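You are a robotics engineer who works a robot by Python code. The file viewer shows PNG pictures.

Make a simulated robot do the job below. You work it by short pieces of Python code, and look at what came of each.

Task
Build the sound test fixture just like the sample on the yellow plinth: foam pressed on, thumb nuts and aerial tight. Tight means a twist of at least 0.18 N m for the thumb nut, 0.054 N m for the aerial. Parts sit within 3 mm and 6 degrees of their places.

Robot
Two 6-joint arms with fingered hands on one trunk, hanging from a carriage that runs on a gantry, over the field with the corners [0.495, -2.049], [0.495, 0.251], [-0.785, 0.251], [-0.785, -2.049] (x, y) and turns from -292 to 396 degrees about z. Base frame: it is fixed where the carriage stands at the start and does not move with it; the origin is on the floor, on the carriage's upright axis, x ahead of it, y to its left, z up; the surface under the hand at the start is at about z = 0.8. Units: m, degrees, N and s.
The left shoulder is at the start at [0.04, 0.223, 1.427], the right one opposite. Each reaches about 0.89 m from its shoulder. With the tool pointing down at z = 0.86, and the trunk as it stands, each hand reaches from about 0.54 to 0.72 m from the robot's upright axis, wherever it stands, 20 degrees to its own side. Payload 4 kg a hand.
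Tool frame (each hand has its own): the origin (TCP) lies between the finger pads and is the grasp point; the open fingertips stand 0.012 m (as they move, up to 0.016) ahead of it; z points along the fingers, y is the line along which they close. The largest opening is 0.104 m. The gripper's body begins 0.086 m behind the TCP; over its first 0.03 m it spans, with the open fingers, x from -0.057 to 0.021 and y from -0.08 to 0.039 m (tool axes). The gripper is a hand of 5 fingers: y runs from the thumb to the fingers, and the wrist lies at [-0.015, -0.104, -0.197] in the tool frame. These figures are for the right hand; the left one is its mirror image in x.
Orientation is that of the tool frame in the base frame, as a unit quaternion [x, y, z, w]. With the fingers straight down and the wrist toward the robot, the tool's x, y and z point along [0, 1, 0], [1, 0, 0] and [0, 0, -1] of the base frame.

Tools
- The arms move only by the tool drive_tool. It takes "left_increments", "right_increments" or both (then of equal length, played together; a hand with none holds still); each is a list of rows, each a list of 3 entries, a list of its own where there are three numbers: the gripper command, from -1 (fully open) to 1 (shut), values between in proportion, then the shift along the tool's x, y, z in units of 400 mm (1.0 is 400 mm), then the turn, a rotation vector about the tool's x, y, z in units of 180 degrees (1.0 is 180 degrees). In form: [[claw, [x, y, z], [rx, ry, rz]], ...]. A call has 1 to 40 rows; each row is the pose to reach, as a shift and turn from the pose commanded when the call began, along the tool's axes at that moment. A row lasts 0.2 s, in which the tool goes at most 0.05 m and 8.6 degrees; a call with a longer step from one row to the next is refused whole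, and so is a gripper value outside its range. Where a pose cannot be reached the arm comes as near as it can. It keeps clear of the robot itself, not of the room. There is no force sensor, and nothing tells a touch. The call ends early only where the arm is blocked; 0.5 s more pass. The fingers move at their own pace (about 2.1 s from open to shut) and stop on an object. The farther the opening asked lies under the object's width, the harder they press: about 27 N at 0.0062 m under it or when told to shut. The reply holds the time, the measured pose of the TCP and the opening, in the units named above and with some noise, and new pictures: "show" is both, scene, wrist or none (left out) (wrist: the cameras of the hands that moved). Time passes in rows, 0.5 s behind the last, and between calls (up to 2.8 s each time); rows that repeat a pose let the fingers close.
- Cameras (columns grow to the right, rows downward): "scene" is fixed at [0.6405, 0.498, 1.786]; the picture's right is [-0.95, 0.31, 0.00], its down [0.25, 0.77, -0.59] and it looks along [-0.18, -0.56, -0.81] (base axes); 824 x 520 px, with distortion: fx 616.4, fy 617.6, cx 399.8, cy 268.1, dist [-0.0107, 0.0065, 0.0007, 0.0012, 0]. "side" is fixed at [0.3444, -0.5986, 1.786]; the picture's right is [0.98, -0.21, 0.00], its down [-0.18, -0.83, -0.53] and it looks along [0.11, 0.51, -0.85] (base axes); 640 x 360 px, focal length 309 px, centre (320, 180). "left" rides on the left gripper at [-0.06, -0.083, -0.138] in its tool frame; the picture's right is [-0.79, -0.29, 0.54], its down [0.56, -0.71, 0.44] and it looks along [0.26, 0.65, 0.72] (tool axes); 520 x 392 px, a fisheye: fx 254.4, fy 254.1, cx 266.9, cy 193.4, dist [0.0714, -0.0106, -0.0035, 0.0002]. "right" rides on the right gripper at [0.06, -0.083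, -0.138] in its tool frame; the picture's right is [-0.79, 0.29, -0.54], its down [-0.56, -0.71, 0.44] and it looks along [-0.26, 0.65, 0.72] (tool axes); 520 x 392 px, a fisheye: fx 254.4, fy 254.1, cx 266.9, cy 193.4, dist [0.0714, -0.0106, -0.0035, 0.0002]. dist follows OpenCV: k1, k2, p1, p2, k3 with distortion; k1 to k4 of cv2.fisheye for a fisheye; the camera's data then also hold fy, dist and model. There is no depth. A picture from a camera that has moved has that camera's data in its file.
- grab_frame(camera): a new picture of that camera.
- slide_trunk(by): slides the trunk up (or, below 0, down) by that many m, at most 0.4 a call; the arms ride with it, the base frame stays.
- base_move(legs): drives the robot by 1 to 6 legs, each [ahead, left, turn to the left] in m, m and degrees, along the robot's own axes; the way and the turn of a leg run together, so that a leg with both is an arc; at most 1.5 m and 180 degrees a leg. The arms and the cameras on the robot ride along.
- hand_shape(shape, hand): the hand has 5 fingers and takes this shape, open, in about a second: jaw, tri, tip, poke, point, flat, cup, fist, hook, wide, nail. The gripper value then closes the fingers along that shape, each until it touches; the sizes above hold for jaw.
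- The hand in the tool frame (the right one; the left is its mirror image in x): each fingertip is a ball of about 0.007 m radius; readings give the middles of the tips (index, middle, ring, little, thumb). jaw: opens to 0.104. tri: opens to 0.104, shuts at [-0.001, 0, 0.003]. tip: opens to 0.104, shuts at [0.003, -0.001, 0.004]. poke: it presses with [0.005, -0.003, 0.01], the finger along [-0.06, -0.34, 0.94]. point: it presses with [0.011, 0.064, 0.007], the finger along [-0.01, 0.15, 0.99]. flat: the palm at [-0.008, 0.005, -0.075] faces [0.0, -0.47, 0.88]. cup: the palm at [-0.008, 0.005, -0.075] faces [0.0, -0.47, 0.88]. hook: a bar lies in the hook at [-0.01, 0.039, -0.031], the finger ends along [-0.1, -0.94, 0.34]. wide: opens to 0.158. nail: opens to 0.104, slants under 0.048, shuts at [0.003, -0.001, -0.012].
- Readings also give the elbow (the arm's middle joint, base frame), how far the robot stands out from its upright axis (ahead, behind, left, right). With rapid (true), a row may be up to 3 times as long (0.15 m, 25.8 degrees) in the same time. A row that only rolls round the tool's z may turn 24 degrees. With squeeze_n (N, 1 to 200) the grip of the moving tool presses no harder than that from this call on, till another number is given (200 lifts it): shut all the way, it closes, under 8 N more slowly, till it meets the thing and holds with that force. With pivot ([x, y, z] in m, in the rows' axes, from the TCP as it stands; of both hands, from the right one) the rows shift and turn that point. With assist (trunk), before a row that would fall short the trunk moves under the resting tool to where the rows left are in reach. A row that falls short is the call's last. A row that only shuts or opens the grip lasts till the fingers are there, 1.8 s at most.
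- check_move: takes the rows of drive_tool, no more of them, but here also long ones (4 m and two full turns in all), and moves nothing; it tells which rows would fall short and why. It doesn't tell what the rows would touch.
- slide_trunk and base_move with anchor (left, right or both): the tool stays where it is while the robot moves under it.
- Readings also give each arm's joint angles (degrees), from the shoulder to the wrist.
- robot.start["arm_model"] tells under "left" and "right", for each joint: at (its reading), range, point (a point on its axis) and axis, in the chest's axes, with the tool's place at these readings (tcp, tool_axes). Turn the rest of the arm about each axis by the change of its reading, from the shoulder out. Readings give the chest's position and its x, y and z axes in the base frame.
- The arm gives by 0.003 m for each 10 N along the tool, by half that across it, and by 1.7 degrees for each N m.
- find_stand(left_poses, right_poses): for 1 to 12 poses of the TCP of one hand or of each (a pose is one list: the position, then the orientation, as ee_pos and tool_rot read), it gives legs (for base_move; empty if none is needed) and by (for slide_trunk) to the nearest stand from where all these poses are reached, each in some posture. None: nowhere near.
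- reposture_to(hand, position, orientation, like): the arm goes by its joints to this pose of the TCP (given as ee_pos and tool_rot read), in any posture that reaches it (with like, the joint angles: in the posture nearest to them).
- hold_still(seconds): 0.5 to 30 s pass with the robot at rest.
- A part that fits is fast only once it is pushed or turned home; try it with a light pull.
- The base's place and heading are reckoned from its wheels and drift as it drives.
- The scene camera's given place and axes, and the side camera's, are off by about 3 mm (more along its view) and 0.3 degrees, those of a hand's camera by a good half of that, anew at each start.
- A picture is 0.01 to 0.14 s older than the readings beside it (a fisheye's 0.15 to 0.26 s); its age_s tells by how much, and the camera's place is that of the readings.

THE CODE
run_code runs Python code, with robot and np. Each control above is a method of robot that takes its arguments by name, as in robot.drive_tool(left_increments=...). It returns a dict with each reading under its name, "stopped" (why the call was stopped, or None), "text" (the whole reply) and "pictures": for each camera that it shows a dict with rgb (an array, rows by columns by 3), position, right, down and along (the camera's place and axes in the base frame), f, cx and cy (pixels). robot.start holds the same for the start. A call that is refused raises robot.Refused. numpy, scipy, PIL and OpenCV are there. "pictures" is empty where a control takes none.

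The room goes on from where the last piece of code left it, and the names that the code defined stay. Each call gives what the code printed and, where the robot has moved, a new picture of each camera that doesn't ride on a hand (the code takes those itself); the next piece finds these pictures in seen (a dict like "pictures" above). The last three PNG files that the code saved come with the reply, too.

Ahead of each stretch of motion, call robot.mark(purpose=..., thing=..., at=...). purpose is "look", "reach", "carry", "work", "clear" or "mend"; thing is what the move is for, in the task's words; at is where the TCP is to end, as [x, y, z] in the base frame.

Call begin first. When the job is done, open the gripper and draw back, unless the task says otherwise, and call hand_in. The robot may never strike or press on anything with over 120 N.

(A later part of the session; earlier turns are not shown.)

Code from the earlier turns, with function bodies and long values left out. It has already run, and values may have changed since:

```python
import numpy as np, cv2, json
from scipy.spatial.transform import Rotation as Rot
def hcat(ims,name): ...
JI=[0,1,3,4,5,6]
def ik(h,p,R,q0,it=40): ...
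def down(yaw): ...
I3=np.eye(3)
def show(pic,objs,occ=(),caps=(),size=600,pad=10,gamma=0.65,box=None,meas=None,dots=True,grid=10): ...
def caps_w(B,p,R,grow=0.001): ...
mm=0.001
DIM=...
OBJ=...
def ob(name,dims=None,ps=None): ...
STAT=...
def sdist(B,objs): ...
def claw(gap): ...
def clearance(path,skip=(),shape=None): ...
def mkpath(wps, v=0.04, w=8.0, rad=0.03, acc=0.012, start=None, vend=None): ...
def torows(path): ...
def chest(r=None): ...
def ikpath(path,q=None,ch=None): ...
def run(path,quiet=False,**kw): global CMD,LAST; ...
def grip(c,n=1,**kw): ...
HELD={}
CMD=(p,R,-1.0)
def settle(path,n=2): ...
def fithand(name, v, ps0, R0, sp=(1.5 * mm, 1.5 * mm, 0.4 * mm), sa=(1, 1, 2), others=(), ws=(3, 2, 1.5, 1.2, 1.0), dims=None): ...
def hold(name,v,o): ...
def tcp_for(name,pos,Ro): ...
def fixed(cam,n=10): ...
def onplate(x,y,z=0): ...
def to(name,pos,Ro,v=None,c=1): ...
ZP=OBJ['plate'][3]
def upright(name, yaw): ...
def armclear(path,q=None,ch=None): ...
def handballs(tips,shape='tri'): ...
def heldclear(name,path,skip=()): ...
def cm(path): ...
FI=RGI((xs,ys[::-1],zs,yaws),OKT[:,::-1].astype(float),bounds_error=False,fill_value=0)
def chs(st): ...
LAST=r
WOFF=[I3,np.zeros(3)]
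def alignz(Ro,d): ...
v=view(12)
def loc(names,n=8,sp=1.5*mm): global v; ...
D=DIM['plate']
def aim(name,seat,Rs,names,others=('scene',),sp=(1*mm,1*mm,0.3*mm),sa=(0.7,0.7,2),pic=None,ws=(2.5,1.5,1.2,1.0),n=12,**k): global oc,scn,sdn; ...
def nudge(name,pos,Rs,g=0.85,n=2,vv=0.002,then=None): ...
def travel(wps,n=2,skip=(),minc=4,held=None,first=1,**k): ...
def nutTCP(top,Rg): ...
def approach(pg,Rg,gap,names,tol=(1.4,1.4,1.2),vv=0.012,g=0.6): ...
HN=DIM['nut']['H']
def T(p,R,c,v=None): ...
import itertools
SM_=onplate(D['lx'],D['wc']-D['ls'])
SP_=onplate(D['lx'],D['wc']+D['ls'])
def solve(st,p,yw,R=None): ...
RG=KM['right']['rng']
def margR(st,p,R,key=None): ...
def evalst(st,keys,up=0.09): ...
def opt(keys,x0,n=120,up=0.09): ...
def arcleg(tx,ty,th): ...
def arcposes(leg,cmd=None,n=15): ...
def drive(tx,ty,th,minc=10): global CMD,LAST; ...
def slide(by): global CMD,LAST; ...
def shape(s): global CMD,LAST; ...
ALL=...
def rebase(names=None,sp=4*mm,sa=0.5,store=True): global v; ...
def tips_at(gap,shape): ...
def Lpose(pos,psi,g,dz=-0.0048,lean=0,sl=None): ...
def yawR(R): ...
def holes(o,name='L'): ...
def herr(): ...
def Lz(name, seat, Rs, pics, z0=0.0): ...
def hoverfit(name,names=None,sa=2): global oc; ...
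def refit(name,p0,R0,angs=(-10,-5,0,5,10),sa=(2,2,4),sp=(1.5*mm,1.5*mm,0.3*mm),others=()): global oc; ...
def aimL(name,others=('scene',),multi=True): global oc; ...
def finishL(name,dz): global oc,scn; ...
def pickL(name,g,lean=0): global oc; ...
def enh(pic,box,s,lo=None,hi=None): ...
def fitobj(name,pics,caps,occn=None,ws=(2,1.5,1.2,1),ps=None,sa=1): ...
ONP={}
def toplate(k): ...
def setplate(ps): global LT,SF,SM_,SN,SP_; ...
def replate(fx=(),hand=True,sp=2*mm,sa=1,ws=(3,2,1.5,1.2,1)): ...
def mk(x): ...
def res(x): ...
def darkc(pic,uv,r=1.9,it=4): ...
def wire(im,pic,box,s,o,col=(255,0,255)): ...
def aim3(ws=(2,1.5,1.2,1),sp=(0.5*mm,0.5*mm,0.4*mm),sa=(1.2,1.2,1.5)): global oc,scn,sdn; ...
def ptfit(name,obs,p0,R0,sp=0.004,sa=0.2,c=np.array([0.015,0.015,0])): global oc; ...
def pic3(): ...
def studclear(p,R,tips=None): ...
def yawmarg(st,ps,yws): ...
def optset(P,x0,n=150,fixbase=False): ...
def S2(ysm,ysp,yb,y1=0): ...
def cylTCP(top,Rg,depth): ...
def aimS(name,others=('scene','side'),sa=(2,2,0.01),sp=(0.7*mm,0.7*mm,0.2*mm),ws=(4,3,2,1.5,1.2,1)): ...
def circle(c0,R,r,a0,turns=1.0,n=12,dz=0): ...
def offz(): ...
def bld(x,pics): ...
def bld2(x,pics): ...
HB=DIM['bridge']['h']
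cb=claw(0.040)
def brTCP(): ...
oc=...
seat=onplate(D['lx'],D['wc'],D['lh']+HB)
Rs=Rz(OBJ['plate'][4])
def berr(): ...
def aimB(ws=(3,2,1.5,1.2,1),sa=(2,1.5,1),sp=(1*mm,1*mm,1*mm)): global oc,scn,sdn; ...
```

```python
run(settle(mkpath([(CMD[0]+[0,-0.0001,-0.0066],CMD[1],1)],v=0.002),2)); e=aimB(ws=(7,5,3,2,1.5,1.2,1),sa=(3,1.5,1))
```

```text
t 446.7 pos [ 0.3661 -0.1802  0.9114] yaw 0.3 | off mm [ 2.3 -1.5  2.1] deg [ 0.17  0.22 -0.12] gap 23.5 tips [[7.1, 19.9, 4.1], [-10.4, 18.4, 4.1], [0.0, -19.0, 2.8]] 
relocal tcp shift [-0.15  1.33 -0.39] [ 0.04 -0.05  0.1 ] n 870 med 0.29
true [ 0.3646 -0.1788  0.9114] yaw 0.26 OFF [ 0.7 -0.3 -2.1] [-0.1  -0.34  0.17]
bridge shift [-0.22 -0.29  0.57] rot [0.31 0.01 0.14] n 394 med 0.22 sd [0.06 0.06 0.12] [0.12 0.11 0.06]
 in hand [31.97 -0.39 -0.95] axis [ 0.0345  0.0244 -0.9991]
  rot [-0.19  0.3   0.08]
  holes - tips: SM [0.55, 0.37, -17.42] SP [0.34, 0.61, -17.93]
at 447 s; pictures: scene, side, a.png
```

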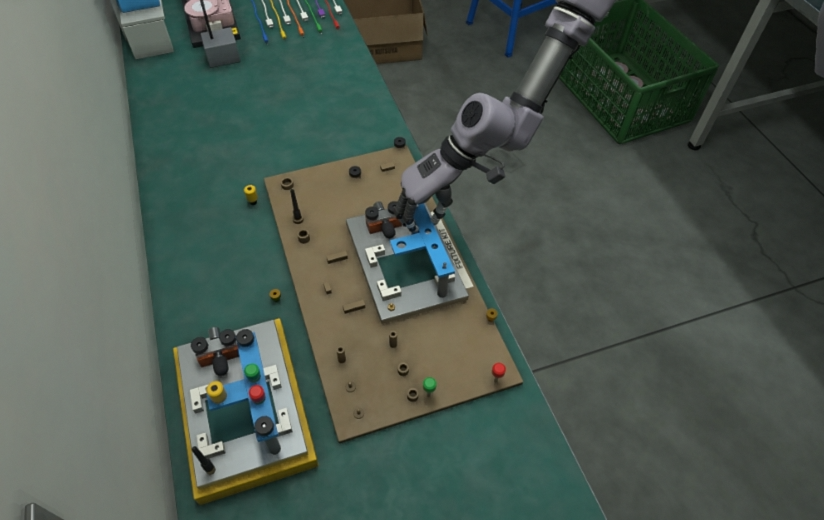

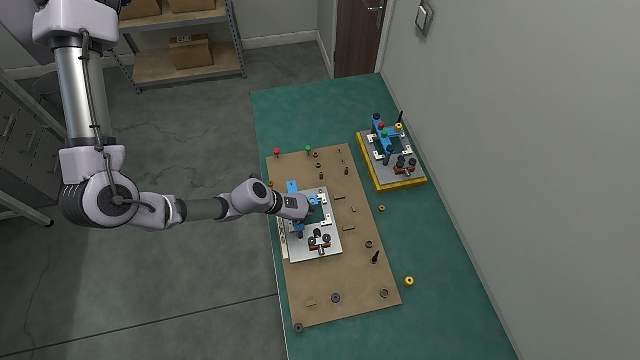

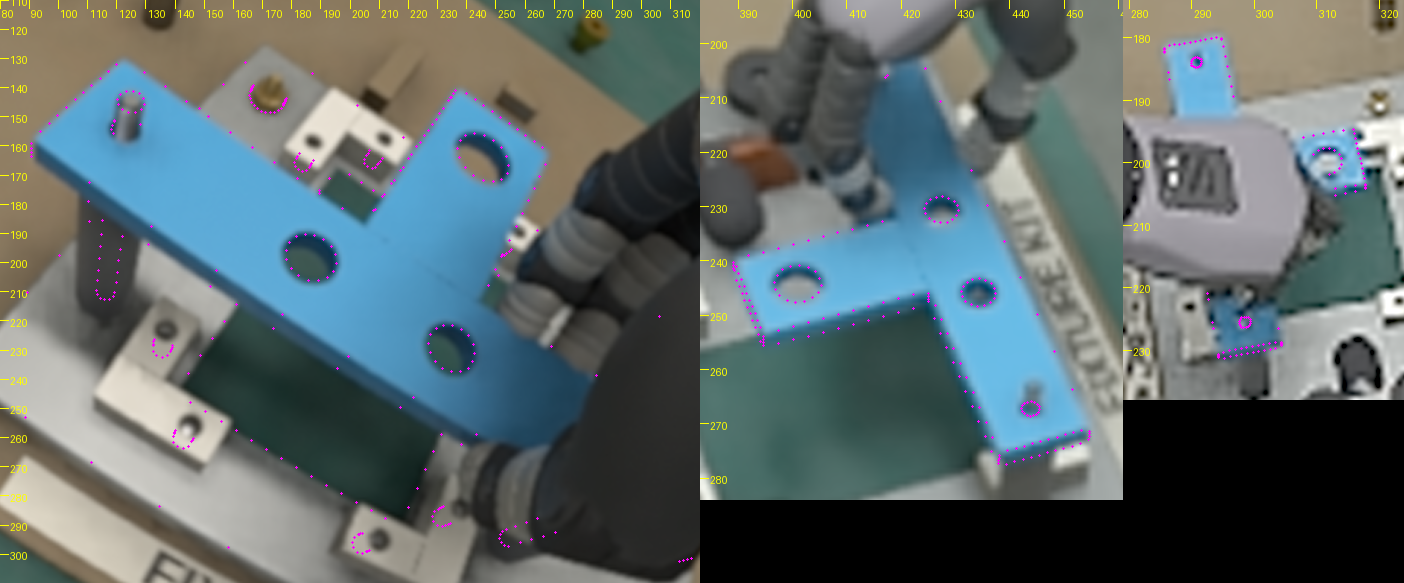

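```python
robot.mark(purpose='clear',thing='bridge',at=(CMD[0]+[0,0,0.04]).tolist())
run([(CMD[0],CMD[1],cb)]*3,quiet=True); HELD.pop('bridge'); OBJ['bridge']=['bridge',*oc[2],yawR(oc[1])]
loc([k for k in ALL if k!='bridge'],15); scn=fixed('scene',25); sdn=fixed('side',25)
oc=fithand('bridge',v,oc[2],oc[1],sp=(1*mm,1*mm,1*mm),sa=(0.5,4,0.5),others=(scn,sdn),ws=(7,5,3,2,1.5,1.2,1)); print(np.degrees(Rot.from_matrix(oc[1]@Rs.T).as_rotvec()).round(2)); berr()
hcat([show(v['c'],[oc],caps=v['caps'],size=700,box=(80,110,320,310),gamma=0.8),show(scn,[oc],caps=v['caps'],size=500,pad=6)],'a.png')
```

```text
relocal tcp shift [ 0.14  0.32 -0.01] [ 0.09 -0.09  0.07] n 833 med 0.30
true [ 0.365  -0.1786  0.9096] yaw 0.26 OFF [ 0.3 -0.5 -0.4] [-0.05 -0.38  0.17]
bridge shift [0.01 0.07 0.19] rot [-0.06  0.23  0.02] n 395 med 0.23 sd [0.06 0.06 0.12] [0.11 0.11 0.06]
[-0.25  0.52  0.11]
  holes - tips: SM [0.56, 0.43, -17.14] SP [0.28, 0.68, -17.82]
at 449 s; pictures: scene, side, a.png
```

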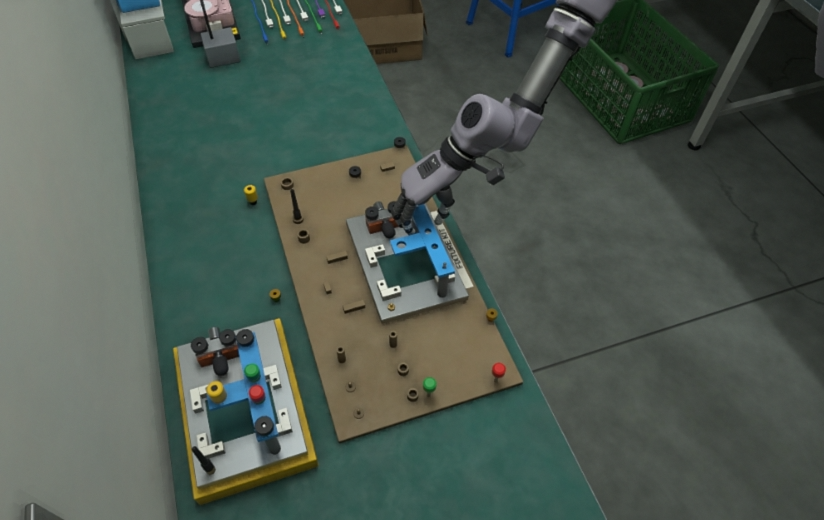

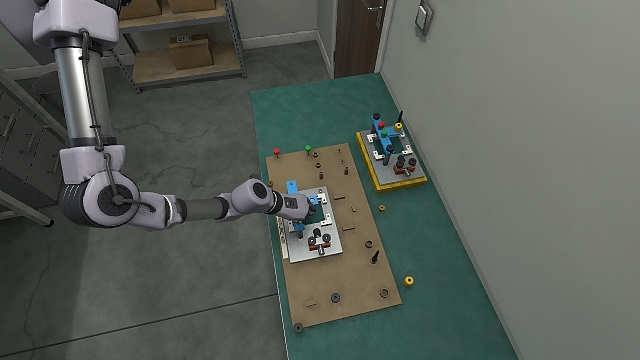

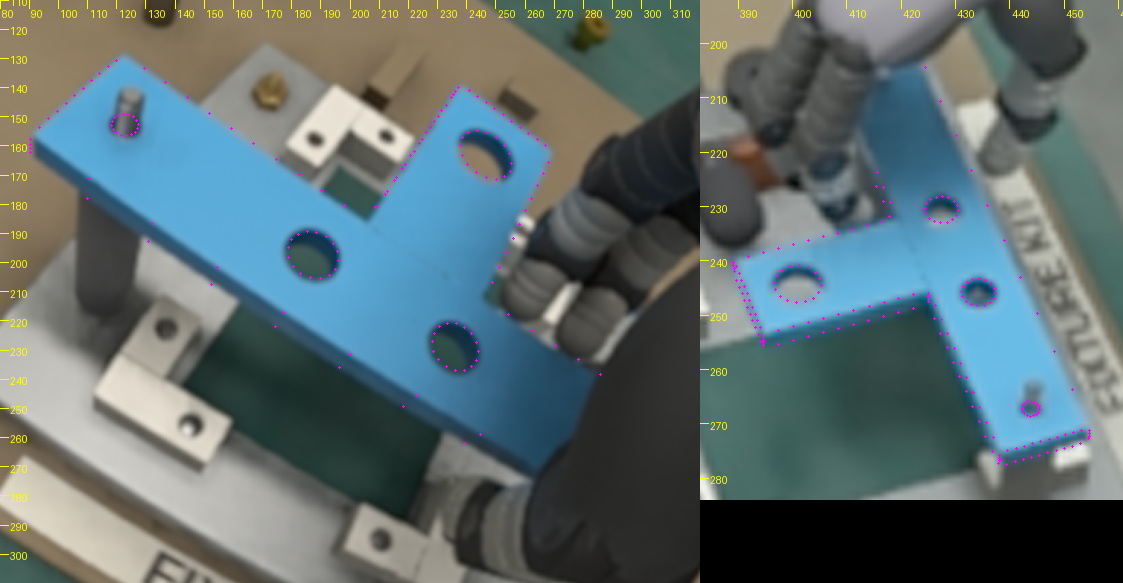

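```python
ONP['bridge']=(np.array([D['lx']+0.0004,D['wc']+0.0004,0.0752+HB]),0.1); setplate(OBJ['plate'][1:])
ST=np.array(list(itertools.product(np.arange(-0.25,0.31,0.025),np.arange(-0.5,0.251,0.025),range(-45,91,7),(-0.05,0,0.04,0.085,0.13,0.17))))
def okgrid(p,yws):
    h=np.radians(ST[:,2]); d=np.array(p)[None,:2]-ST[:,:2]; x=np.cos(h)*d[:,0]+np.sin(h)*d[:,1]; y=-np.sin(h)*d[:,0]+np.cos(h)*d[:,1]
    return np.stack([FI(np.c_[x,y,p[2]-1.4274-ST[:,3],np.full(len(ST),float(yw))])>0.9 for yw in yws],1)   # yaw relative to the heading
YW=np.arange(-135,166,15)
def span(p):
    ok=okgrid(p,YW); run_=np.zeros(len(ST)); best=np.zeros(len(ST))
    for j in range(len(YW)): run_=(run_+1)*ok[:,j]; best=np.maximum(best,run_)
    return (best-1)*15
ZNS=ZP+0.098; SPN={k:span(np.r_[s[:2],ZNS]) for k,s in(('SM',SM_),('SP',SP_))}
for k in('nut3','nut4','bush1','bush2','yel','green','red'): SPN[k]=span(np.array(OBJ[k][1:4]))
SPN['aer']=span(np.array([0.576,-0.3455,0.845])); SPN['sock']=span(onplate(D['ax'],D['ay'],0.028)); SPN['h2']=span(onplate(D['lx'],D['wc']+0.007,0.12))
def top(mask,score,n=8):
    i=np.where(mask)[0]; i=i[np.argsort(-score[i])][:n]; print(mask.sum())
    for j in i: print(ST[j].round(3).tolist(),{k:int(s[j]) for k,s in SPN.items()})
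m=(SPN['nut3']>=30)&(SPN['nut4']>=30); sc=np.minimum(SPN['SM'],SPN['SP'])+0.1*(SPN['SM']+SPN['SP'])
top(m,sc); top(m&(SPN['bush2']>=30)&(SPN['yel']>=30),sc,6)
```

```text
21272
[-0.05, -0.4, 88.0, 0.13] {'SM': 285, 'SP': 285, 'nut3': 60, 'nut4': 120, 'bush1': 30, 'bush2': -15, 'yel': 30, 'green': -15, 'red': -15, 'aer': 60, 'sock': 135, 'h2': 270}
[-0.1, -0.25, 67.0, 0.13] {'SM': 285, 'SP': 270, 'nut3': 60, 'nut4': 45, 'bush1': 60, 'bush2': -15, 'yel': -15, 'green': -15, 'red': 30, 'aer': 45, 'sock': 135, 'h2': 270}
[-0.075, -0.2, 60.0, 0.13] {'SM': 285, 'SP': 270, 'nut3': 60, 'nut4': 45, 'bush1': 60, 'bush2': -15, 'yel': -15, 'green': 0, 'red': 45, 'aer': 60, 'sock': 180, 'h2': 210}
[-0.1, -0.2, 60.0, 0.13] {'SM': 285, 'SP': 270, 'nut3': 60, 'nut4': 45, 'bush1': 75, 'bush2': -15, 'yel': -15, 'green': -15, 'red': 45, 'aer': 30, 'sock': 120, 'h2': 270}
[-0.125, -0.15, 53.0, 0.13] {'SM': 285, 'SP': 270, 'nut3': 30, 'nut4': 45, 'bush1': 75, 'bush2': -15, 'yel': -15, 'green': -15, 'red': 45, 'aer': -15, 'sock': 120, 'h2': 270}
[-0.075, -0.25, 67.0, 0.13] {'SM': 285, 'SP': 270, 'nut3': 60, 'nut4': 60, 'bush1': 75, 'bush2': -15, 'yel': -15, 'green': -15, 'red': 75, 'aer': 60, 'sock': 165, 'h2': 270}
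[-0.075, -0.125, 53.0, 0.13] {'SM': 285, 'SP': 270, 'nut3': 60, 'nut4': 45, 'bush1': 90, 'bush2': -15, 'yel': -15, 'green': 90, 'red': 45, 'aer': 30, 'sock': 180, 'h2': 270}
[-0.1, -0.15, 53.0, 0.13] {'SM': 285, 'SP': 270, 'nut3': 60, 'nut4': 45, 'bush1': 75, 'bush2': -15, 'yel': -15, 'green': 0, 'red': 15, 'aer': 15, 'sock': 150, 'h2': 270}
4293
[-0.025, -0.475, 88.0, 0.04] {'SM': 240, 'SP': 225, 'nut3': 90, 'nut4': 75, 'bush1': 120, 'bush2': 60, 'yel': 60, 'green': -15, 'red': 60, 'aer': 75, 'sock': 210, 'h2': 225}
[-0.075, -0.4, 74.0, 0.04] {'SM': 240, 'SP': 225, 'nut3': 90, 'nut4': 75, 'bush1': 90, 'bush2': 30, 'yel': 75, 'green': -15, 'red': 60, 'aer': 90, 'sock': 180, 'h2': 165}
[-0.025, -0.5, 88.0, 0.04] {'SM': 240, 'SP': 225, 'nut3': 90, 'nut4': 90, 'bush1': 105, 'bush2': 60, 'yel': 60, 'green': -15, 'red': -15, 'aer': 90, 'sock': 180, 'h2': 225}
[-0.025, -0.45, 88.0, 0.04] {'SM': 240, 'SP': 225, 'nut3': 90, 'nut4': 60, 'bush1': 135, 'bush2': 90, 'yel': 60, 'green': 60, 'red': 105, 'aer': 75, 'sock': 210, 'h2': 240}
[-0.05, -0.5, 81.0, 0.0] {'SM': 210, 'SP': 225, 'nut3': 105, 'nut4': 45, 'bush1': 75, 'bush2': 60, 'yel': 75, 'green': -15, 'red': -15, 'aer': 105, 'sock': 150, 'h2': 165}
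[-0.05, -0.475, 81.0, 0.0] {'SM': 225, 'SP': 210, 'nut3': 90, 'nut4': 60, 'bush1': 90, 'bush2': 75, 'yel': 30, 'green': -15, 'red': 60, 'aer': 105, 'sock': 180, 'h2': 210}
at 449 s; pictures: none, as the robot has not moved
```

```python
mall=np.all([SPN[k]>=30 for k in('nut3','nut4','bush1','bush2','yel','green','red','aer')],0)&(SPN['SM']>=135)&(SPN['SP']>=150)&(SPN['sock']>=135)&(SPN['h2']>=30)
dist=np.hypot(ST[:,0]+0.077,ST[:,1]-0.177)+np.abs(ST[:,2]-30)/200
top(mall,-dist,7); top(mall,np.min([SPN[k] for k in('nut3','nut4','bush1','bush2','yel','green','red','aer')],0)+0.2*np.minimum(SPN['SM'],SPN['SP']),5)
def pickclear(name,p,gap,step=15):
    out=[]
    for yw in range(-180,180,step):
        B=np.vstack([caps_w(np.vstack([handballs(tips_at(gap,'tri')),[[0.06,-0.094,-0.148,0.022]]]),np.array(p)+[0,0,dz],down(yw),0) for dz in(0,0.02,0.04)])
        d=min(sdist(B,[ob(k)]).min() for k in OBJ if k!=name); d=min(d,sdist(B[B[:,2]>0.83],STAT).min())
        if p[2]<0.826: d=min(d,sdist(B,[([STAT[0][0][0]],I3,np.zeros(3))]).min())
        out.append((yw,d*1e3))
    print(name,'bad yaws',[(y,round(d)) for y,d in out if d<8])
for k,g in(('nut3',.036),('nut4',.036),('bush1',.03),('bush2',.03),('yel',.033),('green',.034),('red',.034)): pickclear(k,np.array(OBJ[k][1:4])-[0,0,0.001],g)
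pickclear('aer',np.array([0.576,-0.3457,0.838]),0.026)
```

```text
41
[-0.1, -0.225, 60.0, 0.04] {'SM': 135, 'SP': 165, 'nut3': 90, 'nut4': 75, 'bush1': 120, 'bush2': 30, 'yel': 30, 'green': 120, 'red': 60, 'aer': 90, 'sock': 225, 'h2': 240}
[-0.025, -0.25, 67.0, 0.085] {'SM': 195, 'SP': 150, 'nut3': 75, 'nut4': 45, 'bush1': 105, 'bush2': 75, 'yel': 60, 'green': 105, 'red': 45, 'aer': 75, 'sock': 240, 'h2': 135}
[-0.075, -0.275, 67.0, 0.04] {'SM': 135, 'SP': 165, 'nut3': 90, 'nut4': 45, 'bush1': 120, 'bush2': 75, 'yel': 60, 'green': 105, 'red': 60, 'aer': 75, 'sock': 225, 'h2': 165}
[-0.025, -0.3, 74.0, 0.085] {'SM': 195, 'SP': 150, 'nut3': 75, 'nut4': 45, 'bush1': 105, 'bush2': 30, 'yel': 45, 'green': 90, 'red': 75, 'aer': 75, 'sock': 240, 'h2': 180}
[-0.0, -0.3, 74.0, 0.085] {'SM': 195, 'SP': 150, 'nut3': 75, 'nut4': 75, 'bush1': 105, 'bush2': 60, 'yel': 60, 'green': 120, 'red': 60, 'aer': 75, 'sock': 270, 'h2': 135}
[-0.1, -0.35, 67.0, 0.0] {'SM': 225, 'SP': 165, 'nut3': 90, 'nut4': 45, 'bush1': 90, 'bush2': 60, 'yel': 90, 'green': 60, 'red': 60, 'aer': 105, 'sock': 210, 'h2': 165}
[-0.05, -0.325, 74.0, 0.04] {'SM': 135, 'SP': 165, 'nut3': 60, 'nut4': 45, 'bush1': 135, 'bush2': 105, 'yel': 45, 'green': 105, 'red': 90, 'aer': 75, 'sock': 255, 'h2': 165}
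41
[-0.025, -0.45, 88.0, 0.04] {'SM': 240, 'SP': 225, 'nut3': 90, 'nut4': 60, 'bush1': 135, 'bush2': 90, 'yel': 60, 'green': 60, 'red': 105, 'aer': 75, 'sock': 210, 'h2': 240}
[-0.0, -0.45, 88.0, 0.04] {'SM': 180, 'SP': 225, 'nut3': 90, 'nut4': 75, 'bush1': 150, 'bush2': 90, 'yel': 60, 'green': 75, 'red': 120, 'aer': 90, 'sock': 225, 'h2': 180}
[0.025, -0.45, 88.0, 0.04] {'SM': 165, 'SP': 165, 'nut3': 75, 'nut4': 75, 'bush1': 105, 'bush2': 135, 'yel': 60, 'green': 75, 'red': 120, 'aer': 90, 'sock': 225, 'h2': 150}
[-0.0, -0.3, 74.0, 0.085] {'SM': 195, 'SP': 150, 'nut3': 75, 'nut4': 75, 'bush1': 105, 'bush2': 60, 'yel': 60, 'green': 120, 'red': 60, 'aer': 75, 'sock': 270, 'h2': 135}
[0.075, -0.4, 88.0, 0.085] {'SM': 135, 'SP': 150, 'nut3': 135, 'nut4': 60, 'bush1': 75, 'bush2': 75, 'yel': 60, 'green': 90, 'red': 90, 'aer': 120, 'sock': 285, 'h2': 135}
nut3 bad yaws []
nut4 bad yaws []
bush1 bad yaws []
bush2 bad yaws [(-165, 8), (-150, 8), (-135, 4), (-120, 5), (-105, 0), (-90, -17), (-75, -13), (150, 7)]
yel bad yaws []
green bad yaws []
red bad yaws []
aer bad yaws []
at 449 s; pictures: none, as the robot has not moved
```

```python
PT=dict(SM=np.r_[SM_[:2],ZNS],SP=np.r_[SP_[:2],ZNS],h2=onplate(D['lx'],D['wc']+0.007,0.09),h2u=onplate(D['lx'],D['wc']+0.007,0.15),hy=onplate(D['lx']+0.0555,D['wc'],0.12),sock=onplate(D['ax'],D['ay'],0.028),aer=np.array([0.576,-0.3455,0.84]),**{k:np.array(OBJ[k][1:4]) for k in('nut3','nut4','bush1','bush2','yel','green','red')})
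def yr2(st,p,mmin=5,step=10):
    c,A=chs(st); pl=A.T@(np.array(p)-c); segs=[]; done=set()
    for y0 in(0,-30,30,-60,60,90,-90,120):
        if y0 in done: continue
        q0,e=ik('right',pl,down(y0),solve(st,p,y0+st[2])[0],20)
        good=lambda q,e:e<1e-3 and np.minimum(q-RG[:,0],RG[:,1]-q).min()>mmin and q[2]>18 and q[4]<-12
        if not good(q0,e): continue
        out=[]
        for sg in(-1,1):
            y,q=y0,q0
            while abs(y)<200:
                q2,e=ik('right',pl,down(y+sg*step),q)
                if not good(q2,e) or np.abs(q2-q).max()>30: break
                y+=sg*step; q=q2; done.add(y)
            out.append(int(y+st[2]))
        segs.append(out); done.add(y0)
    return segs
for st in[(0,-0.3,74,0.085),(-0.02,-0.27,68,0.085),(-0.025,-0.45,88,0.04),(-0.02,-0.36,78,0.07)]:
    print(st,{k:yr2(st,p) for k,p in PT.items()})
```

```text
(0, -0.3, 74, 0.085) {'SM': [[14, 204]], 'SP': [[54, 194]], 'h2': [[34, 194]], 'h2u': [[44, 194]], 'hy': [[-56, 194]], 'sock': [[-96, 224]], 'aer': [[74, 204], [-106, 24]], 'nut3': [[94, 234]], 'nut4': [[114, 234]], 'bush1': [[94, 234]], 'bush2': [[64, 84], [-56, 44]], 'yel': [[-116, 4]], 'green': [[-16, 134]], 'red': [[84, 164]]}
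(-0.02, -0.27, 68, 0.085) {'SM': [[-2, 198]], 'SP': [[48, 188]], 'h2': [[28, 188]], 'h2u': [[38, 188]], 'hy': [[-62, 188]], 'sock': [[-102, 218]], 'aer': [[68, 138], [-112, 18]], 'nut3': [[88, 218], [-92, 18]], 'nut4': [[98, 228]], 'bush1': [[88, 218]], 'bush2': [[-42, 78]], 'yel': [[38, 58]], 'green': [[-2, 128]], 'red': [[88, 158]]}
(-0.025, -0.45, 88, 0.04) {'SM': [[-32, 218]], 'SP': [[-32, 198]], 'h2': [[-32, 208]], 'h2u': [[-22, 198]], 'hy': [[-22, 208]], 'sock': [[-82, 178]], 'aer': [[98, 218], [-82, 38]], 'nut3': [[118, 248], [-72, 48]], 'nut4': [[168, 248], [-2, 8]], 'bush1': [[28, 198]], 'bush2': [[68, 88], [-42, 58]], 'yel': [], 'green': [[18, 108]], 'red': [[8, 138]]}
(-0.02, -0.36, 78, 0.07) {'SM': [[-2, 208]], 'SP': [[28, 188]], 'h2': [[18, 198]], 'h2u': [[28, 198]], 'hy': [[-42, 198]], 'sock': [[-92, 208]], 'aer': [[78, 208], [-102, 28]], 'nut3': [[98, 238], [-82, 38]], 'nut4': [[138, 238]], 'bush1': [[78, 208]], 'bush2': [[-42, 78]], 'yel': [[-112, 8]], 'green': [[-2, 118]], 'red': [[58, 148]]}
at 449 s; pictures: none, as the robot has not moved
```

```python
st=(-0.01,-0.305,72,0.085); print({k:yr2(st,p) for k,p in PT.items()})
travel([(CMD[0]+[0,0,0.03],CMD[1],cb),(CMD[0]+[0,0,0.055],CMD[1],claw(0.036))],n=0,first=2,rad=0.01)
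robot.mark(purpose='reach',thing='thumb nut',at=OBJ['nut3'][1:4])
drive(*st[:3])
rebase(store=False)
show(v['c'],[ob(k) for k in ALL],caps=v['caps'],size=1000,box=(0,0,520,392),grid=50).save('a.png')
```

```text
{'SM': [[12, 202]], 'SP': [[52, 192]], 'h2': [[32, 192]], 'h2u': [[42, 192]], 'hy': [[-58, 192]], 'sock': [[-98, 222]], 'aer': [[72, 192], [-108, 22]], 'nut3': [[92, 232], [-88, 32]], 'nut4': [[102, 232]], 'bush1': [[92, 232]], 'bush2': [[-48, 82]], 'yel': [[62, 72], [-108, 2]], 'green': [[-8, 132]], 'red': [[92, 152]]}
rows 4 every row is in reach hand {'bridge': 33.8, 'plate': 42.8, 'sp1': 51.3} held None arm 118 step 10.0 q [-60.0, 55.0, 98.0, -35.0, -23.0, 115.0]
t 449.8 pos [ 0.365  -0.1795  0.9649] yaw 0.3 | off mm [ 1.2 -0.8  0.6] deg [ 0.17  0.22 -0.12] gap 35.3 tips [[8.3, 23.8, 4.6], [-10.1, 25.3, 2.9], [-0.2, -24.7, 2.2]] 
leg [-0.339 -0.365 42.079] hand ends [ 0.557 -0.272  0.964] clear {'plate': 31.4, 'bridge': 40.1, 'sp1': 48.1}
None chest [ 0.0008 -0.2955  1.5117] heading 72.39 [0.001, -0.2917, 72.3]
t 452.9 pos [ 0.5685 -0.2599  0.9655] yaw 42.8 | off mm [ 1.  -0.8  1.2] deg [-0.03  0.34 -0.09] gap 35.9 tips [[8.2, 24.7, 3.7], [-10.4, 24.8, 4.0], [-0.6, -26.0, 2.5]] 
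relocal tcp shift [ 0.8   1.31 -0.31] [-0.02 -0.05  0.15] n 997 med 0.26
drift [ 0.8  1.3 -0.3] yaw 0.09
true [ 0.5671 -0.2567  0.9652] yaw 42.88 OFF [ 1.8 -1.8 -0.9] [ 0.14 -0.32  0.02]
at 453 s; pictures: scene, side, a.png
```

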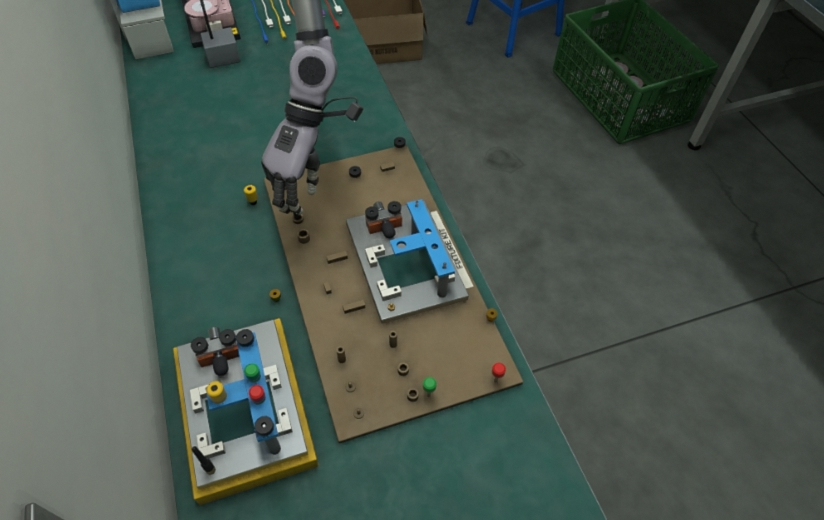

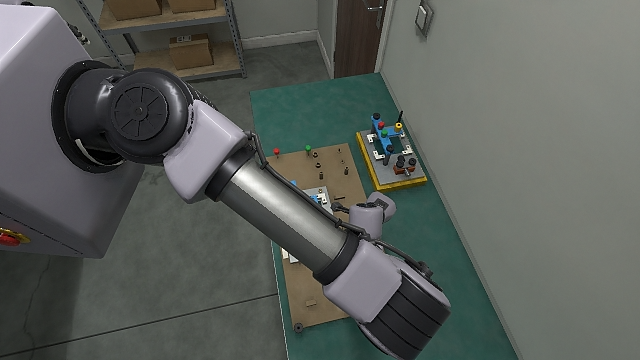

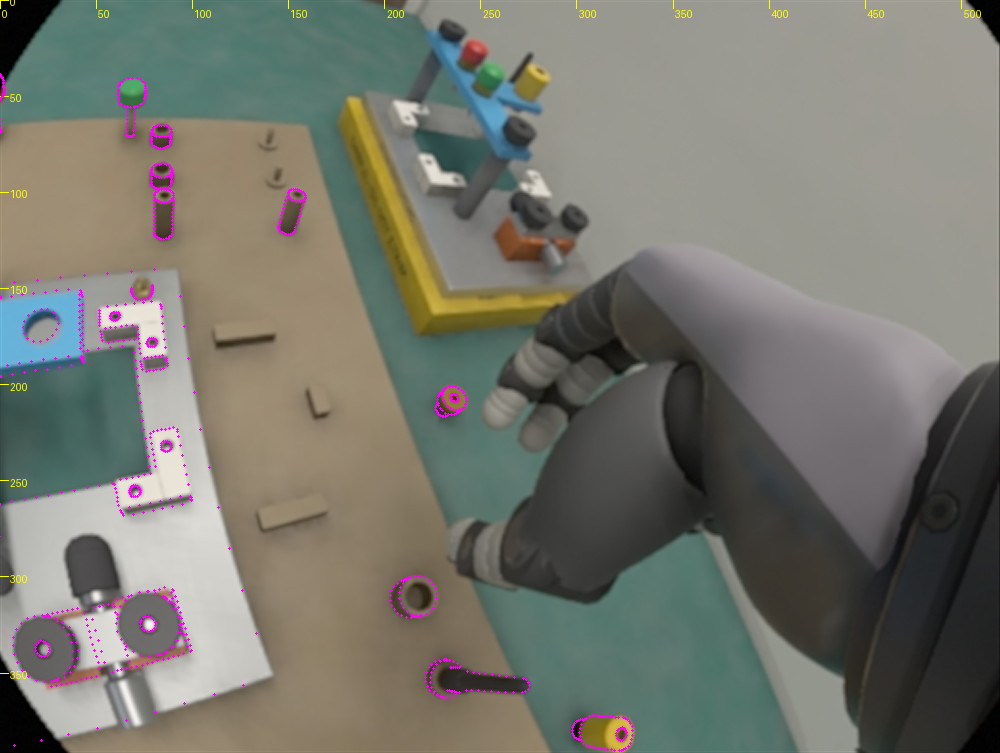

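```python
WOFF[1]=WOFF[1]+np.array([0.0007,0.001,0]); DIM['nut']['hole']=1
st=(0.0008,-0.2955,72.39,0.085); print({k:yr2(st,PT[k]) for k in('SM','SP','nut3','nut4')})
Rg=down(130); pg=nutTCP(OBJ['nut3'][1:4],Rg); OFFP=np.array([1.0,-0.8,-1.3])*mm; OFFR=I3; cn=claw(0.036)
wps=[(np.array([0.50,-0.315,0.95]),down(100),cn),T(pg+[0.012,0.02,0.06],Rg,cn),T(pg+[0,0,0.035],Rg,cn),T(pg+[0,0,0.014],Rg,cn,0.012)]
pa=mkpath(wps,rad=0.04,w=8.3); print(len(pa),cm(pa),clearance(pa,('nut3',)),ikpath(pa),armclear(pa)[0])
```

```text
{'SM': [[22, 202]], 'SP': [[52, 192]], 'nut3': [[92, 232], [-87, 32]], 'nut4': [[102, 232]]}
16 right hand would fall short: row 5, 6, 7, 8, 9, 10, 11, 12, 13, 14, 15, 16 (row 5: joint 1, 6 at its end (1 is at the shoulder); short by 0.013 m and 7.0 degrees; another posture of the arm reaches the last pose; with assist the robot looks for a place from wh {'stat': np.float64(14.7), 'nut1': np.float64(65.8), 'micl': np.float64(68.8)} {'err': np.float64(294.1), 'marg': [0.0, 67.0, 21.0, 0.0, 93.0, 0.0], 'step': 23.0, 'qend': [-66.0, 76.0, 123.0, -164.0, 1.0, 172.0]} 163
at 453 s; pictures: scene, side
```

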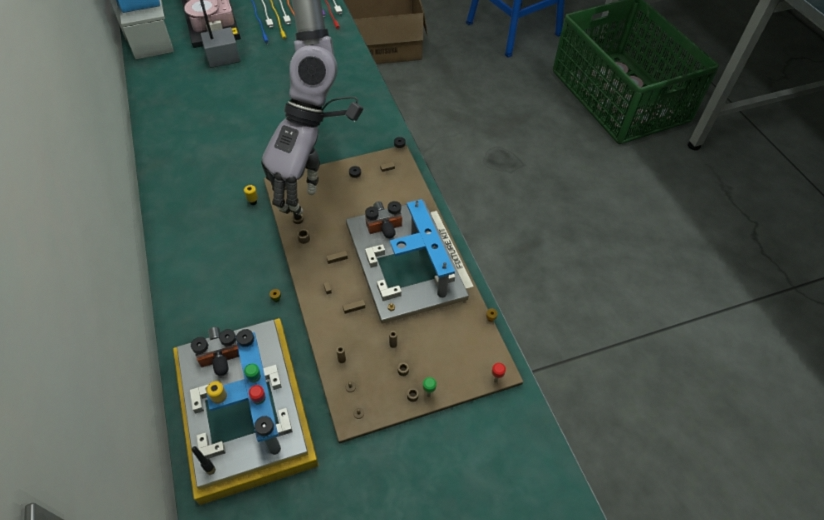

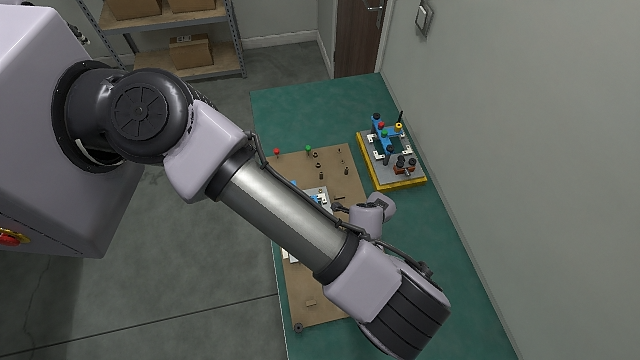

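```python
def qnow(): return np.array(LAST['right_joint angles'])[JI]
def pathmarg(pa,q=None):
    c,A=chest(); q=qnow() if q is None else q; m=99; stp=0; Q=[]
    for p,R,_ in pa:
        q2,e=ik('right',A.T@(p-c),A.T@R,q)
        if e>1e-3: return -99,99,q
        stp=max(stp,np.abs(q2-q).max()); q=q2; m=min(m,np.minimum(q-RG[:,0],RG[:,1]-q).min(),q[2]-14,-q[4]-6)
    return round(float(m),1),round(float(stp),1),q
for yw in(25,10,-5,-20,-40):
    Rg=down(yw); pg=nutTCP(OBJ['nut3'][1:4],Rg)
    wps=[(np.array([0.50,-0.345,0.94]),down((43+2*yw)/3),cn),T(pg+[0.004,0.004,0.05],Rg,cn),T(pg,Rg,cn,0.012)]
    pa=mkpath(wps,rad=0.04,w=8.3); m,s,q=pathmarg(pa); print(yw,len(pa),m,s,q.round(0),clearance(pa[:-3],('nut3',)))
    for nm,S_,y1 in(('SM',SM_,195),('SP',SP_,185)):
        tgt=np.r_[S_[:2],ZP+0.11]; best=None
        for via in([0.43,-0.33,0.95],[0.45,-0.28,0.96],[0.42,-0.22,0.97],[0.44,-0.18,0.96]):
            for yv in(yw+15,yw+45):
                w2=[(pg+[0,0,0.05],Rg,1),(np.array(via),down(yv),1),(0.5*(np.array(via)+tgt)+[0,0,0.012],down((yv+y1)/2),1),(tgt+[0,0,0.015],down(y1),1),(tgt,down(y1),1)]
                p2=mkpath(w2,start=(pg,Rg,1),rad=0.04,w=8.3); m2,s2,q2=pathmarg(p2,q)
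                if best is None or m2-0.3*s2>best[0]-0.3*best[1]: best=(m2,s2,via,yv,len(p2))
        print('   ',nm,best)
```

```text
25 13 1.0 9.2 [-56.  23.  72. -91. -21. 157.] {'stat': np.float64(31.4), 'aer': np.float64(46.4), 'plate': np.float64(91.1)}
    SM (2.5, 16.1, [0.44, -0.18, 0.96], 40, 30)
    SP (2.5, 16.0, [0.44, -0.18, 0.96], 40, 29)
10 13 3.4 6.8 [-54.  17.  76. -68. -28. 140.] {'stat': np.float64(31.4), 'aer': np.float64(45.1), 'nut1': np.float64(92.1)}
    SM (4.6, 11.6, [0.44, -0.18, 0.96], 25, 32)
    SP (4.6, 11.2, [0.44, -0.18, 0.96], 25, 31)
-5 14 5.7 6.0 [-52.  14.  80. -52. -38. 133.] {'stat': np.float64(31.5), 'aer': np.float64(45.2), 'nut1': np.float64(89.5)}
    SM (7.4, 11.6, [0.44, -0.18, 0.96], 10, 34)
    SP (7.4, 9.9, [0.44, -0.18, 0.96], 10, 33)
-20 15 6.5 6.4 [-49.  11.  83. -40. -48. 132.] {'stat': np.float64(32.0), 'aer': np.float64(45.7), 'micl': np.float64(85.3)}
    SM (10.6, 11.4, [0.44, -0.18, 0.96], -5, 36)
    SP (8.4, 9.8, [0.42, -0.22, 0.97], -5, 34)
-40 17 6.7 6.7 [-45.  11.  85. -28. -62. 137.] {'stat': np.float64(31.7), 'aer': np.float64(45.1), 'micl': np.float64(80.5)}
    SM (14.7, 11.8, [0.44, -0.18, 0.96], 5, 34)
    SP (8.4, 9.6, [0.44, -0.18, 0.96], -25, 37)
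at 453 s; pictures: none, as the robot has not moved
```

```python
Rg=down(-10); pg=nutTCP(OBJ['nut3'][1:4],Rg)
wps=[(np.array([0.50,-0.335,0.94]),down(5),cn),T(pg+[0.004,0.004,0.05],Rg,cn),T(pg+[0,0,0.014],Rg,cn,0.012)]
travel(wps,rad=0.04,w=8.3,skip=('nut3',),first=0)
hoverfit('nut3',sa=0.01).save('a.png'); print((v['p']-pg)*1e3)
```

```text
rows 16 every row is in reach hand {'stat': 14.7, 'aer': 47.2, 'nut1': 81.8} held None arm 131 step 6.0 q [-53.0, 13.0, 85.0, -46.0, -43.0, 130.0]
t 456.2 pos [ 0.4277 -0.431   0.8414] yaw -10.0 | off mm [-1.1 -1.1  1.5] deg [-0.38  0.28  0.02] gap 35.9 tips [[8.2, 24.7, 3.7], [-10.4, 24.8, 4.0], [-0.6, -26.0, 2.5]] 
relocal tcp shift [ 1.02 -0.34 -0.91] [ 0.02 -0.11 -0.13] n 357 med 0.19
true [ 0.4281 -0.4291  0.8419] yaw -10.09 OFF [ 2.1 -1.5 -1.9] [ 0.36 -0.14  0.09]
nut3 shift [0.19 0.97 0.09] rot [ 0. -0.  0.] n 52 med 0.28 sd [0.12 0.11 0.19] [0.01 0.01 0.01]
[-1.1343  0.7401 14.6408]
at 456 s; pictures: scene, side, a.png
```

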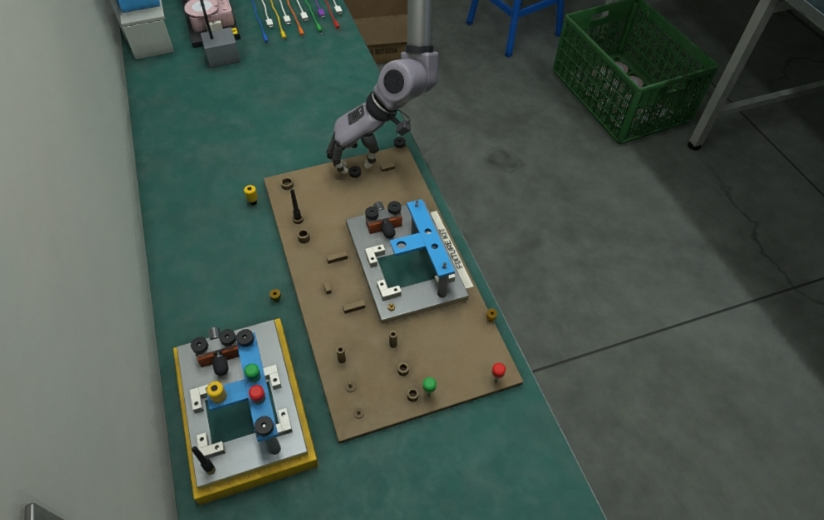

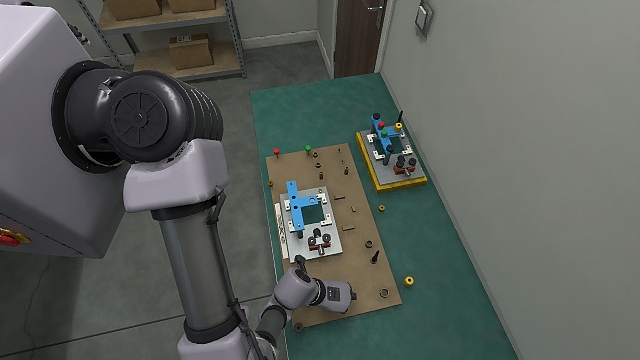

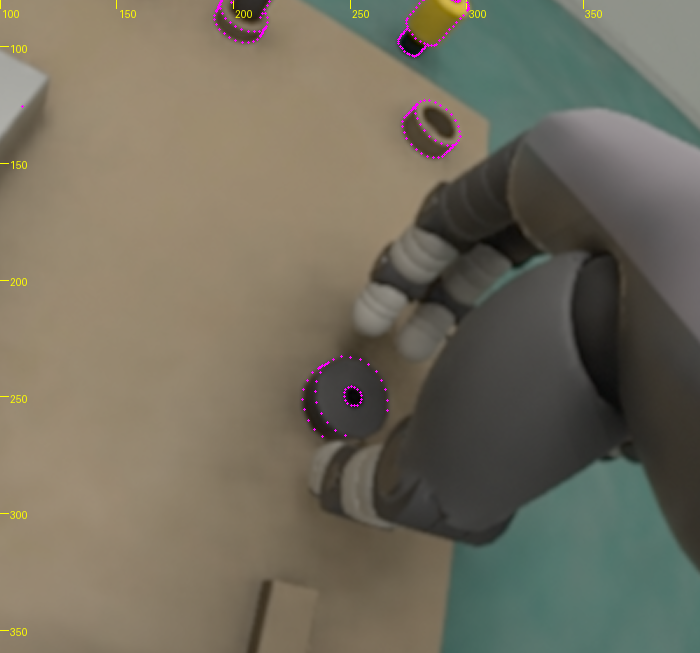

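```python
def picknut(name,Rg):
    global oc
    pg=nutTCP(OBJ[name][1:4],Rg)
    approach(pg,Rg,0.036,ALL,vv=0.006)
    grip(1,n=3,squeeze_n=10); loc([k for k in ALL if k!=name],15)
    oc=fithand(name,v,np.array(OBJ[name][1:4]),I3,sp=(1.5*mm,1.5*mm,0.2*mm),sa=(1,1,.01)); hold(name,v,oc)
    HELD[name]=(HELD[name][0],alignz(HELD[name][1],np.array([0,0.004,-1.])/np.hypot(0.004,1)))
    show(v['c'],[oc],caps=v['caps'],size=500,pad=15,gamma=0.5).save('a.png')
OFFP=np.array([1.8,-1.0,-1.7])*mm; OFFR=I3
picknut('nut3',Rg)
stud=SP_+[0,0,D['lh']]; Y0=184; Rs=upright('nut3',Y0); OFFP=np.array([1.0,-0.5,-1.2])*mm; OFFR=I3; CUR='nut3'
hv=to('nut3',stud+[0,0,HN+0.004],Rs)
wps=[(CMD[0]+[0,0,0.055],CMD[1],1),(np.array([0.435,-0.20,0.965]),down(10),1),(np.array([0.405,-0.125,0.97]),down(95),1),(hv[0]+[0,0,0.015],hv[1],1),hv+(0.008,)]
pa=mkpath(wps,rad=0.04,w=8.3); print(len(pa),pathmarg(pa),cm(pa[:20]),clearance(pa[2:]),heldclear('nut3',pa[2:]))
```

```text
clear {'stat': 2.1, 'nut3': 4.6, 'ringm': 90.6}
relocal tcp shift [ 0.64 -0.76  0.44] [-0.03 -0.19 -0.09] n 361 med 0.21
true [ 0.4299 -0.4294  0.828 ] yaw -10.10 OFF [ 1.2 -0.6 -2.4] [ 0.47 -0.16  0.1 ]
error [ 0.6 -0.5  0.7]
t 459.3 pos [ 0.4294 -0.4307  0.8279] yaw -10.0 | off mm [-0.4 -1.5  2.3] deg [-0.38  0.28  0.02] gap 20.3 tips [[7.7, 18.6, 3.5], [-9.8, 18.0, 3.1], [-0.5, -16.5, 3.3]] 
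relocal tcp shift [ 0.5  -0.84  0.34] [-0.03 -0.16 -0.1 ] n 314 med 0.20
true [ 0.4297 -0.4293  0.828 ] yaw -10.11 OFF [ 1.4 -0.6 -2.4] [ 0.42 -0.18  0.11]
nut3 shift [ 2.13 -0.59  0.08] rot [-0.04 -0.33 -0.  ] n 41 med 0.23 sd [0.14 0.12 0.2 ] [0.66 0.77 0.01]
 in hand [-1.07  1.77 -0.18] axis [-0.0081 -0.0076 -0.9999]
33 (8.1, 10.1, array([  -1.6244,   17.3751,   95.6358,   53.4701, -104.9408, -103.8296])) every row is in reach {'plate': np.float64(10.7), 'bridge': np.float64(15.9), 'sp2': np.float64(24.4)} {'plate': 11.1, 'bridge': 18.4, 'sp2': 26.3}
at 459 s; pictures: scene, side, a.png
```

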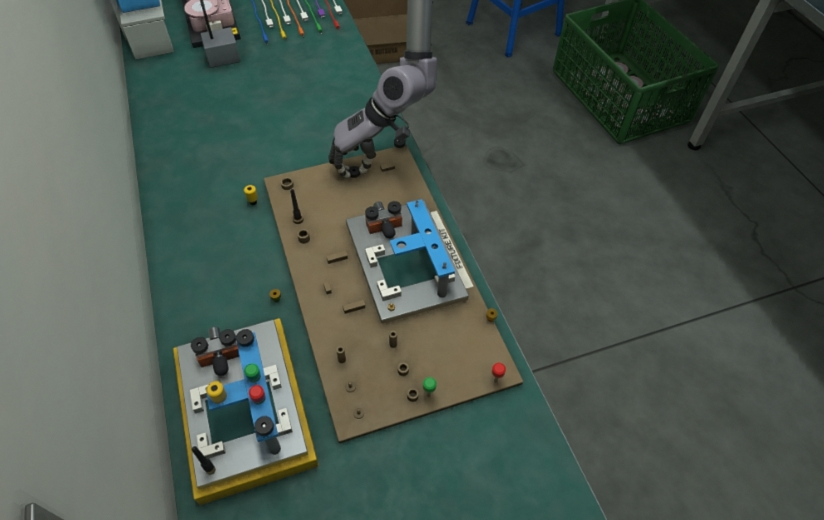

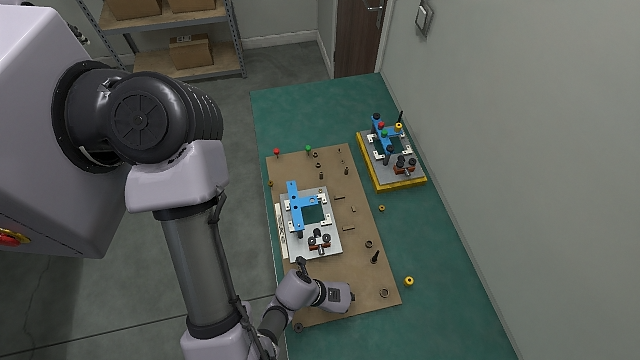

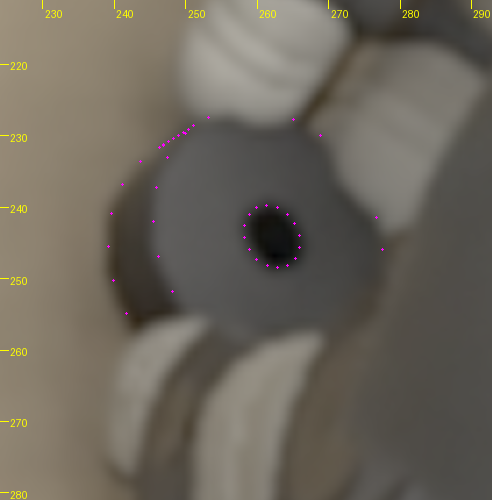

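```python
if '_torows' not in globals(): _torows=torows
def torows(path,*a,**k):
    rows=_torows(path,*a,**k); prev=np.zeros(3)
    for r in rows:
        w=np.array(r[2],float); n=np.linalg.norm(w)
        if n>0.5:
            w2=w*(1-2/n)
            if np.linalg.norm(w2-prev)<np.linalg.norm(w-prev): w=w2; r[2]=[float(x) for x in w]
        prev=w
    return rows
rr=torows(settle(pa,2)); print(np.abs(np.diff(np.array([r[2] for r in rr]),axis=0)).max()*180)
robot.mark(purpose='carry',thing='thumb nut',at=tcp_for('nut3',stud+[0,0,0.0045],Rs)[0].tolist())
travel(wps,rad=0.04,w=8.3,held='nut3',first=2,minc=5)
def aimN(name,others=('scene',),sp=(0.7*mm,0.7*mm,0.25*mm),ws=(3,2,1.5,1.2,1)): aim(name,stud+[0,0,HN],Rs,ALL,others=others,sa=(1,1,0.01),sp=sp,pic=['plate','bridge'],ws=ws)
aimN('nut3')
```

```text
8.26435923504895
rows 35 every row is in reach hand {'plate': 10.7, 'bridge': 15.9, 'sp2': 24.4} held {'plate': 11.1, 'bridge': 18.4, 'sp2': 26.3} arm 127 step 10.0 q [-2.0, 17.0, 96.0, 53.0, -105.0, -104.0]
t 466.4 pos [ 0.3687 -0.076   0.944 ] yaw -176.2 | off mm [-0.2 -1.6  3.6] deg [-0.25  0.49 -0.19] gap 19.0 tips [[6.3, 17.0, 4.4], [-10.3, 17.8, 3.5], [-0.5, -16.5, 3.3]] 
relocal tcp shift [-0.11 -0.51  0.48] [-0.05 -0.13  0.2 ] n 724 med 0.29
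true [ 0.3676 -0.0745  0.9442] yaw -176.26 OFF [-0.2  0.5 -3.8] [-0.06 -0.56  0.26]
nut3 shift [ 1.16 -0.59 -0.22] rot [ 0.9  -0.25 -0.  ] n 66 med 0.33 sd [0.17 0.1  0.21] [0.75 0.81 0.01]
 in hand [-0.4   0.65  0.02] axis [ 0.0154  0.0094 -0.9998]
 part - seat mm [ 2.39 -1.6   6.43] rot [ 0.96  0.31 -0.26]
at 466 s; pictures: scene, side, a.png
```

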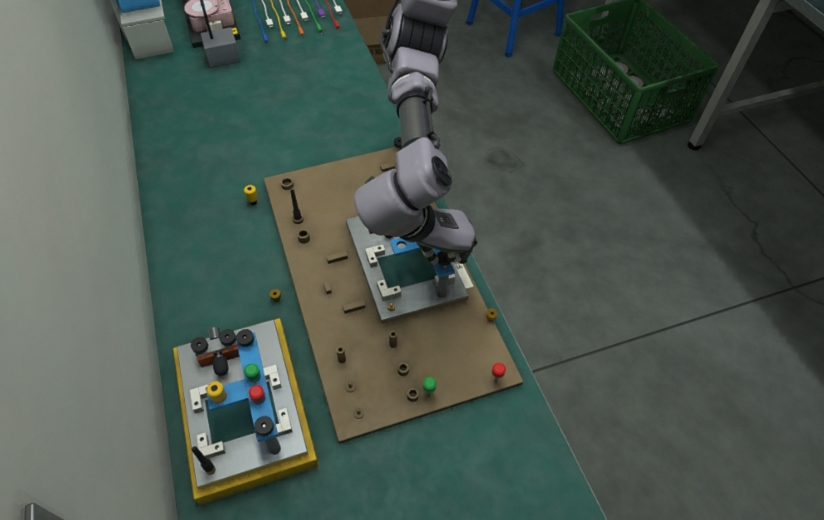

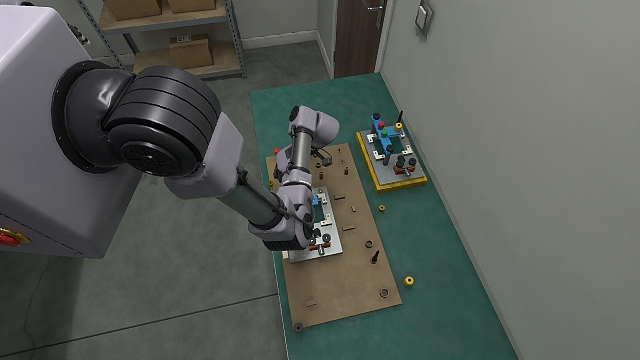

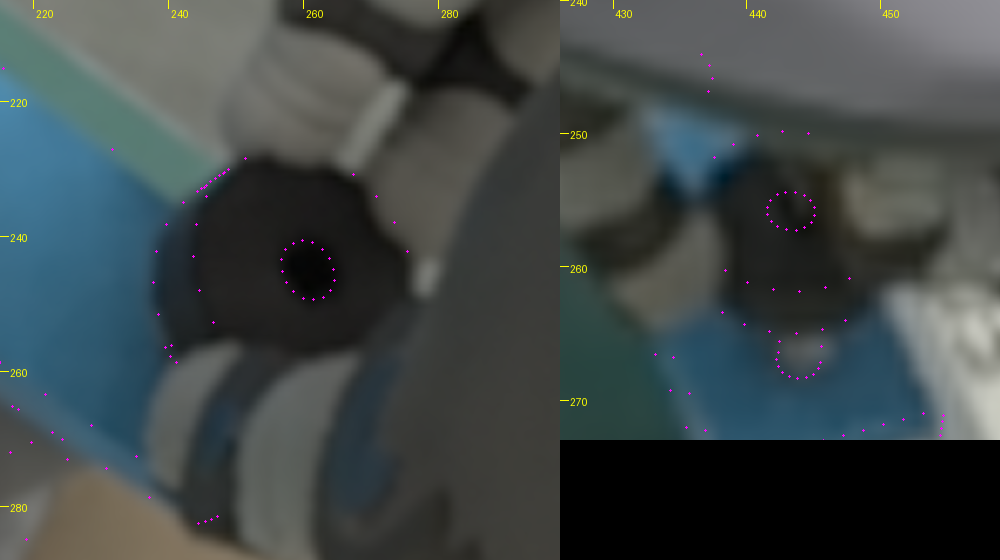

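```python
HELD['nut3']=(HELD['nut3'][0],alignz(HELD['nut3'][1],np.array([0.004,0.006,-1.])/np.linalg.norm([0.004,0.006,1]))); Rs=upright('nut3',Y0)
nudge('nut3',stud+[0,0,HN+0.0025],Rs,g=0.75,n=2); aimN('nut3')
```

```text
t 467.7 pos [ 0.3676 -0.0736  0.9393] yaw -175.8 | off mm [ 0.5 -0.5  2.8] deg [ 0.15  0.39 -0.05] gap 19.0 tips [[6.3, 17.0, 4.4], [-10.3, 17.8, 3.5], [-0.5, -16.5, 3.3]] 
relocal tcp shift [ 1.31 -0.48  0.43] [-0.   -0.15  0.02] n 715 med 0.28
true [ 0.3651 -0.0728  0.94  ] yaw -175.83 OFF [ 0.5  0.1 -3.5] [-0.17 -0.49  0.09]
nut3 shift [-0.17  0.11 -0.32] rot [ 0.66 -0.1   0.  ] n 71 med 0.29 sd [0.16 0.09 0.18] [0.75 0.81 0.01]
 in hand [-0.51  0.8   0.33] axis [ 0.0154  0.0085 -0.9998]
 part - seat mm [-0.28  0.16  1.91] rot [ 0.76 -0.17  0.17]
at 468 s; pictures: scene, side, a.png
```

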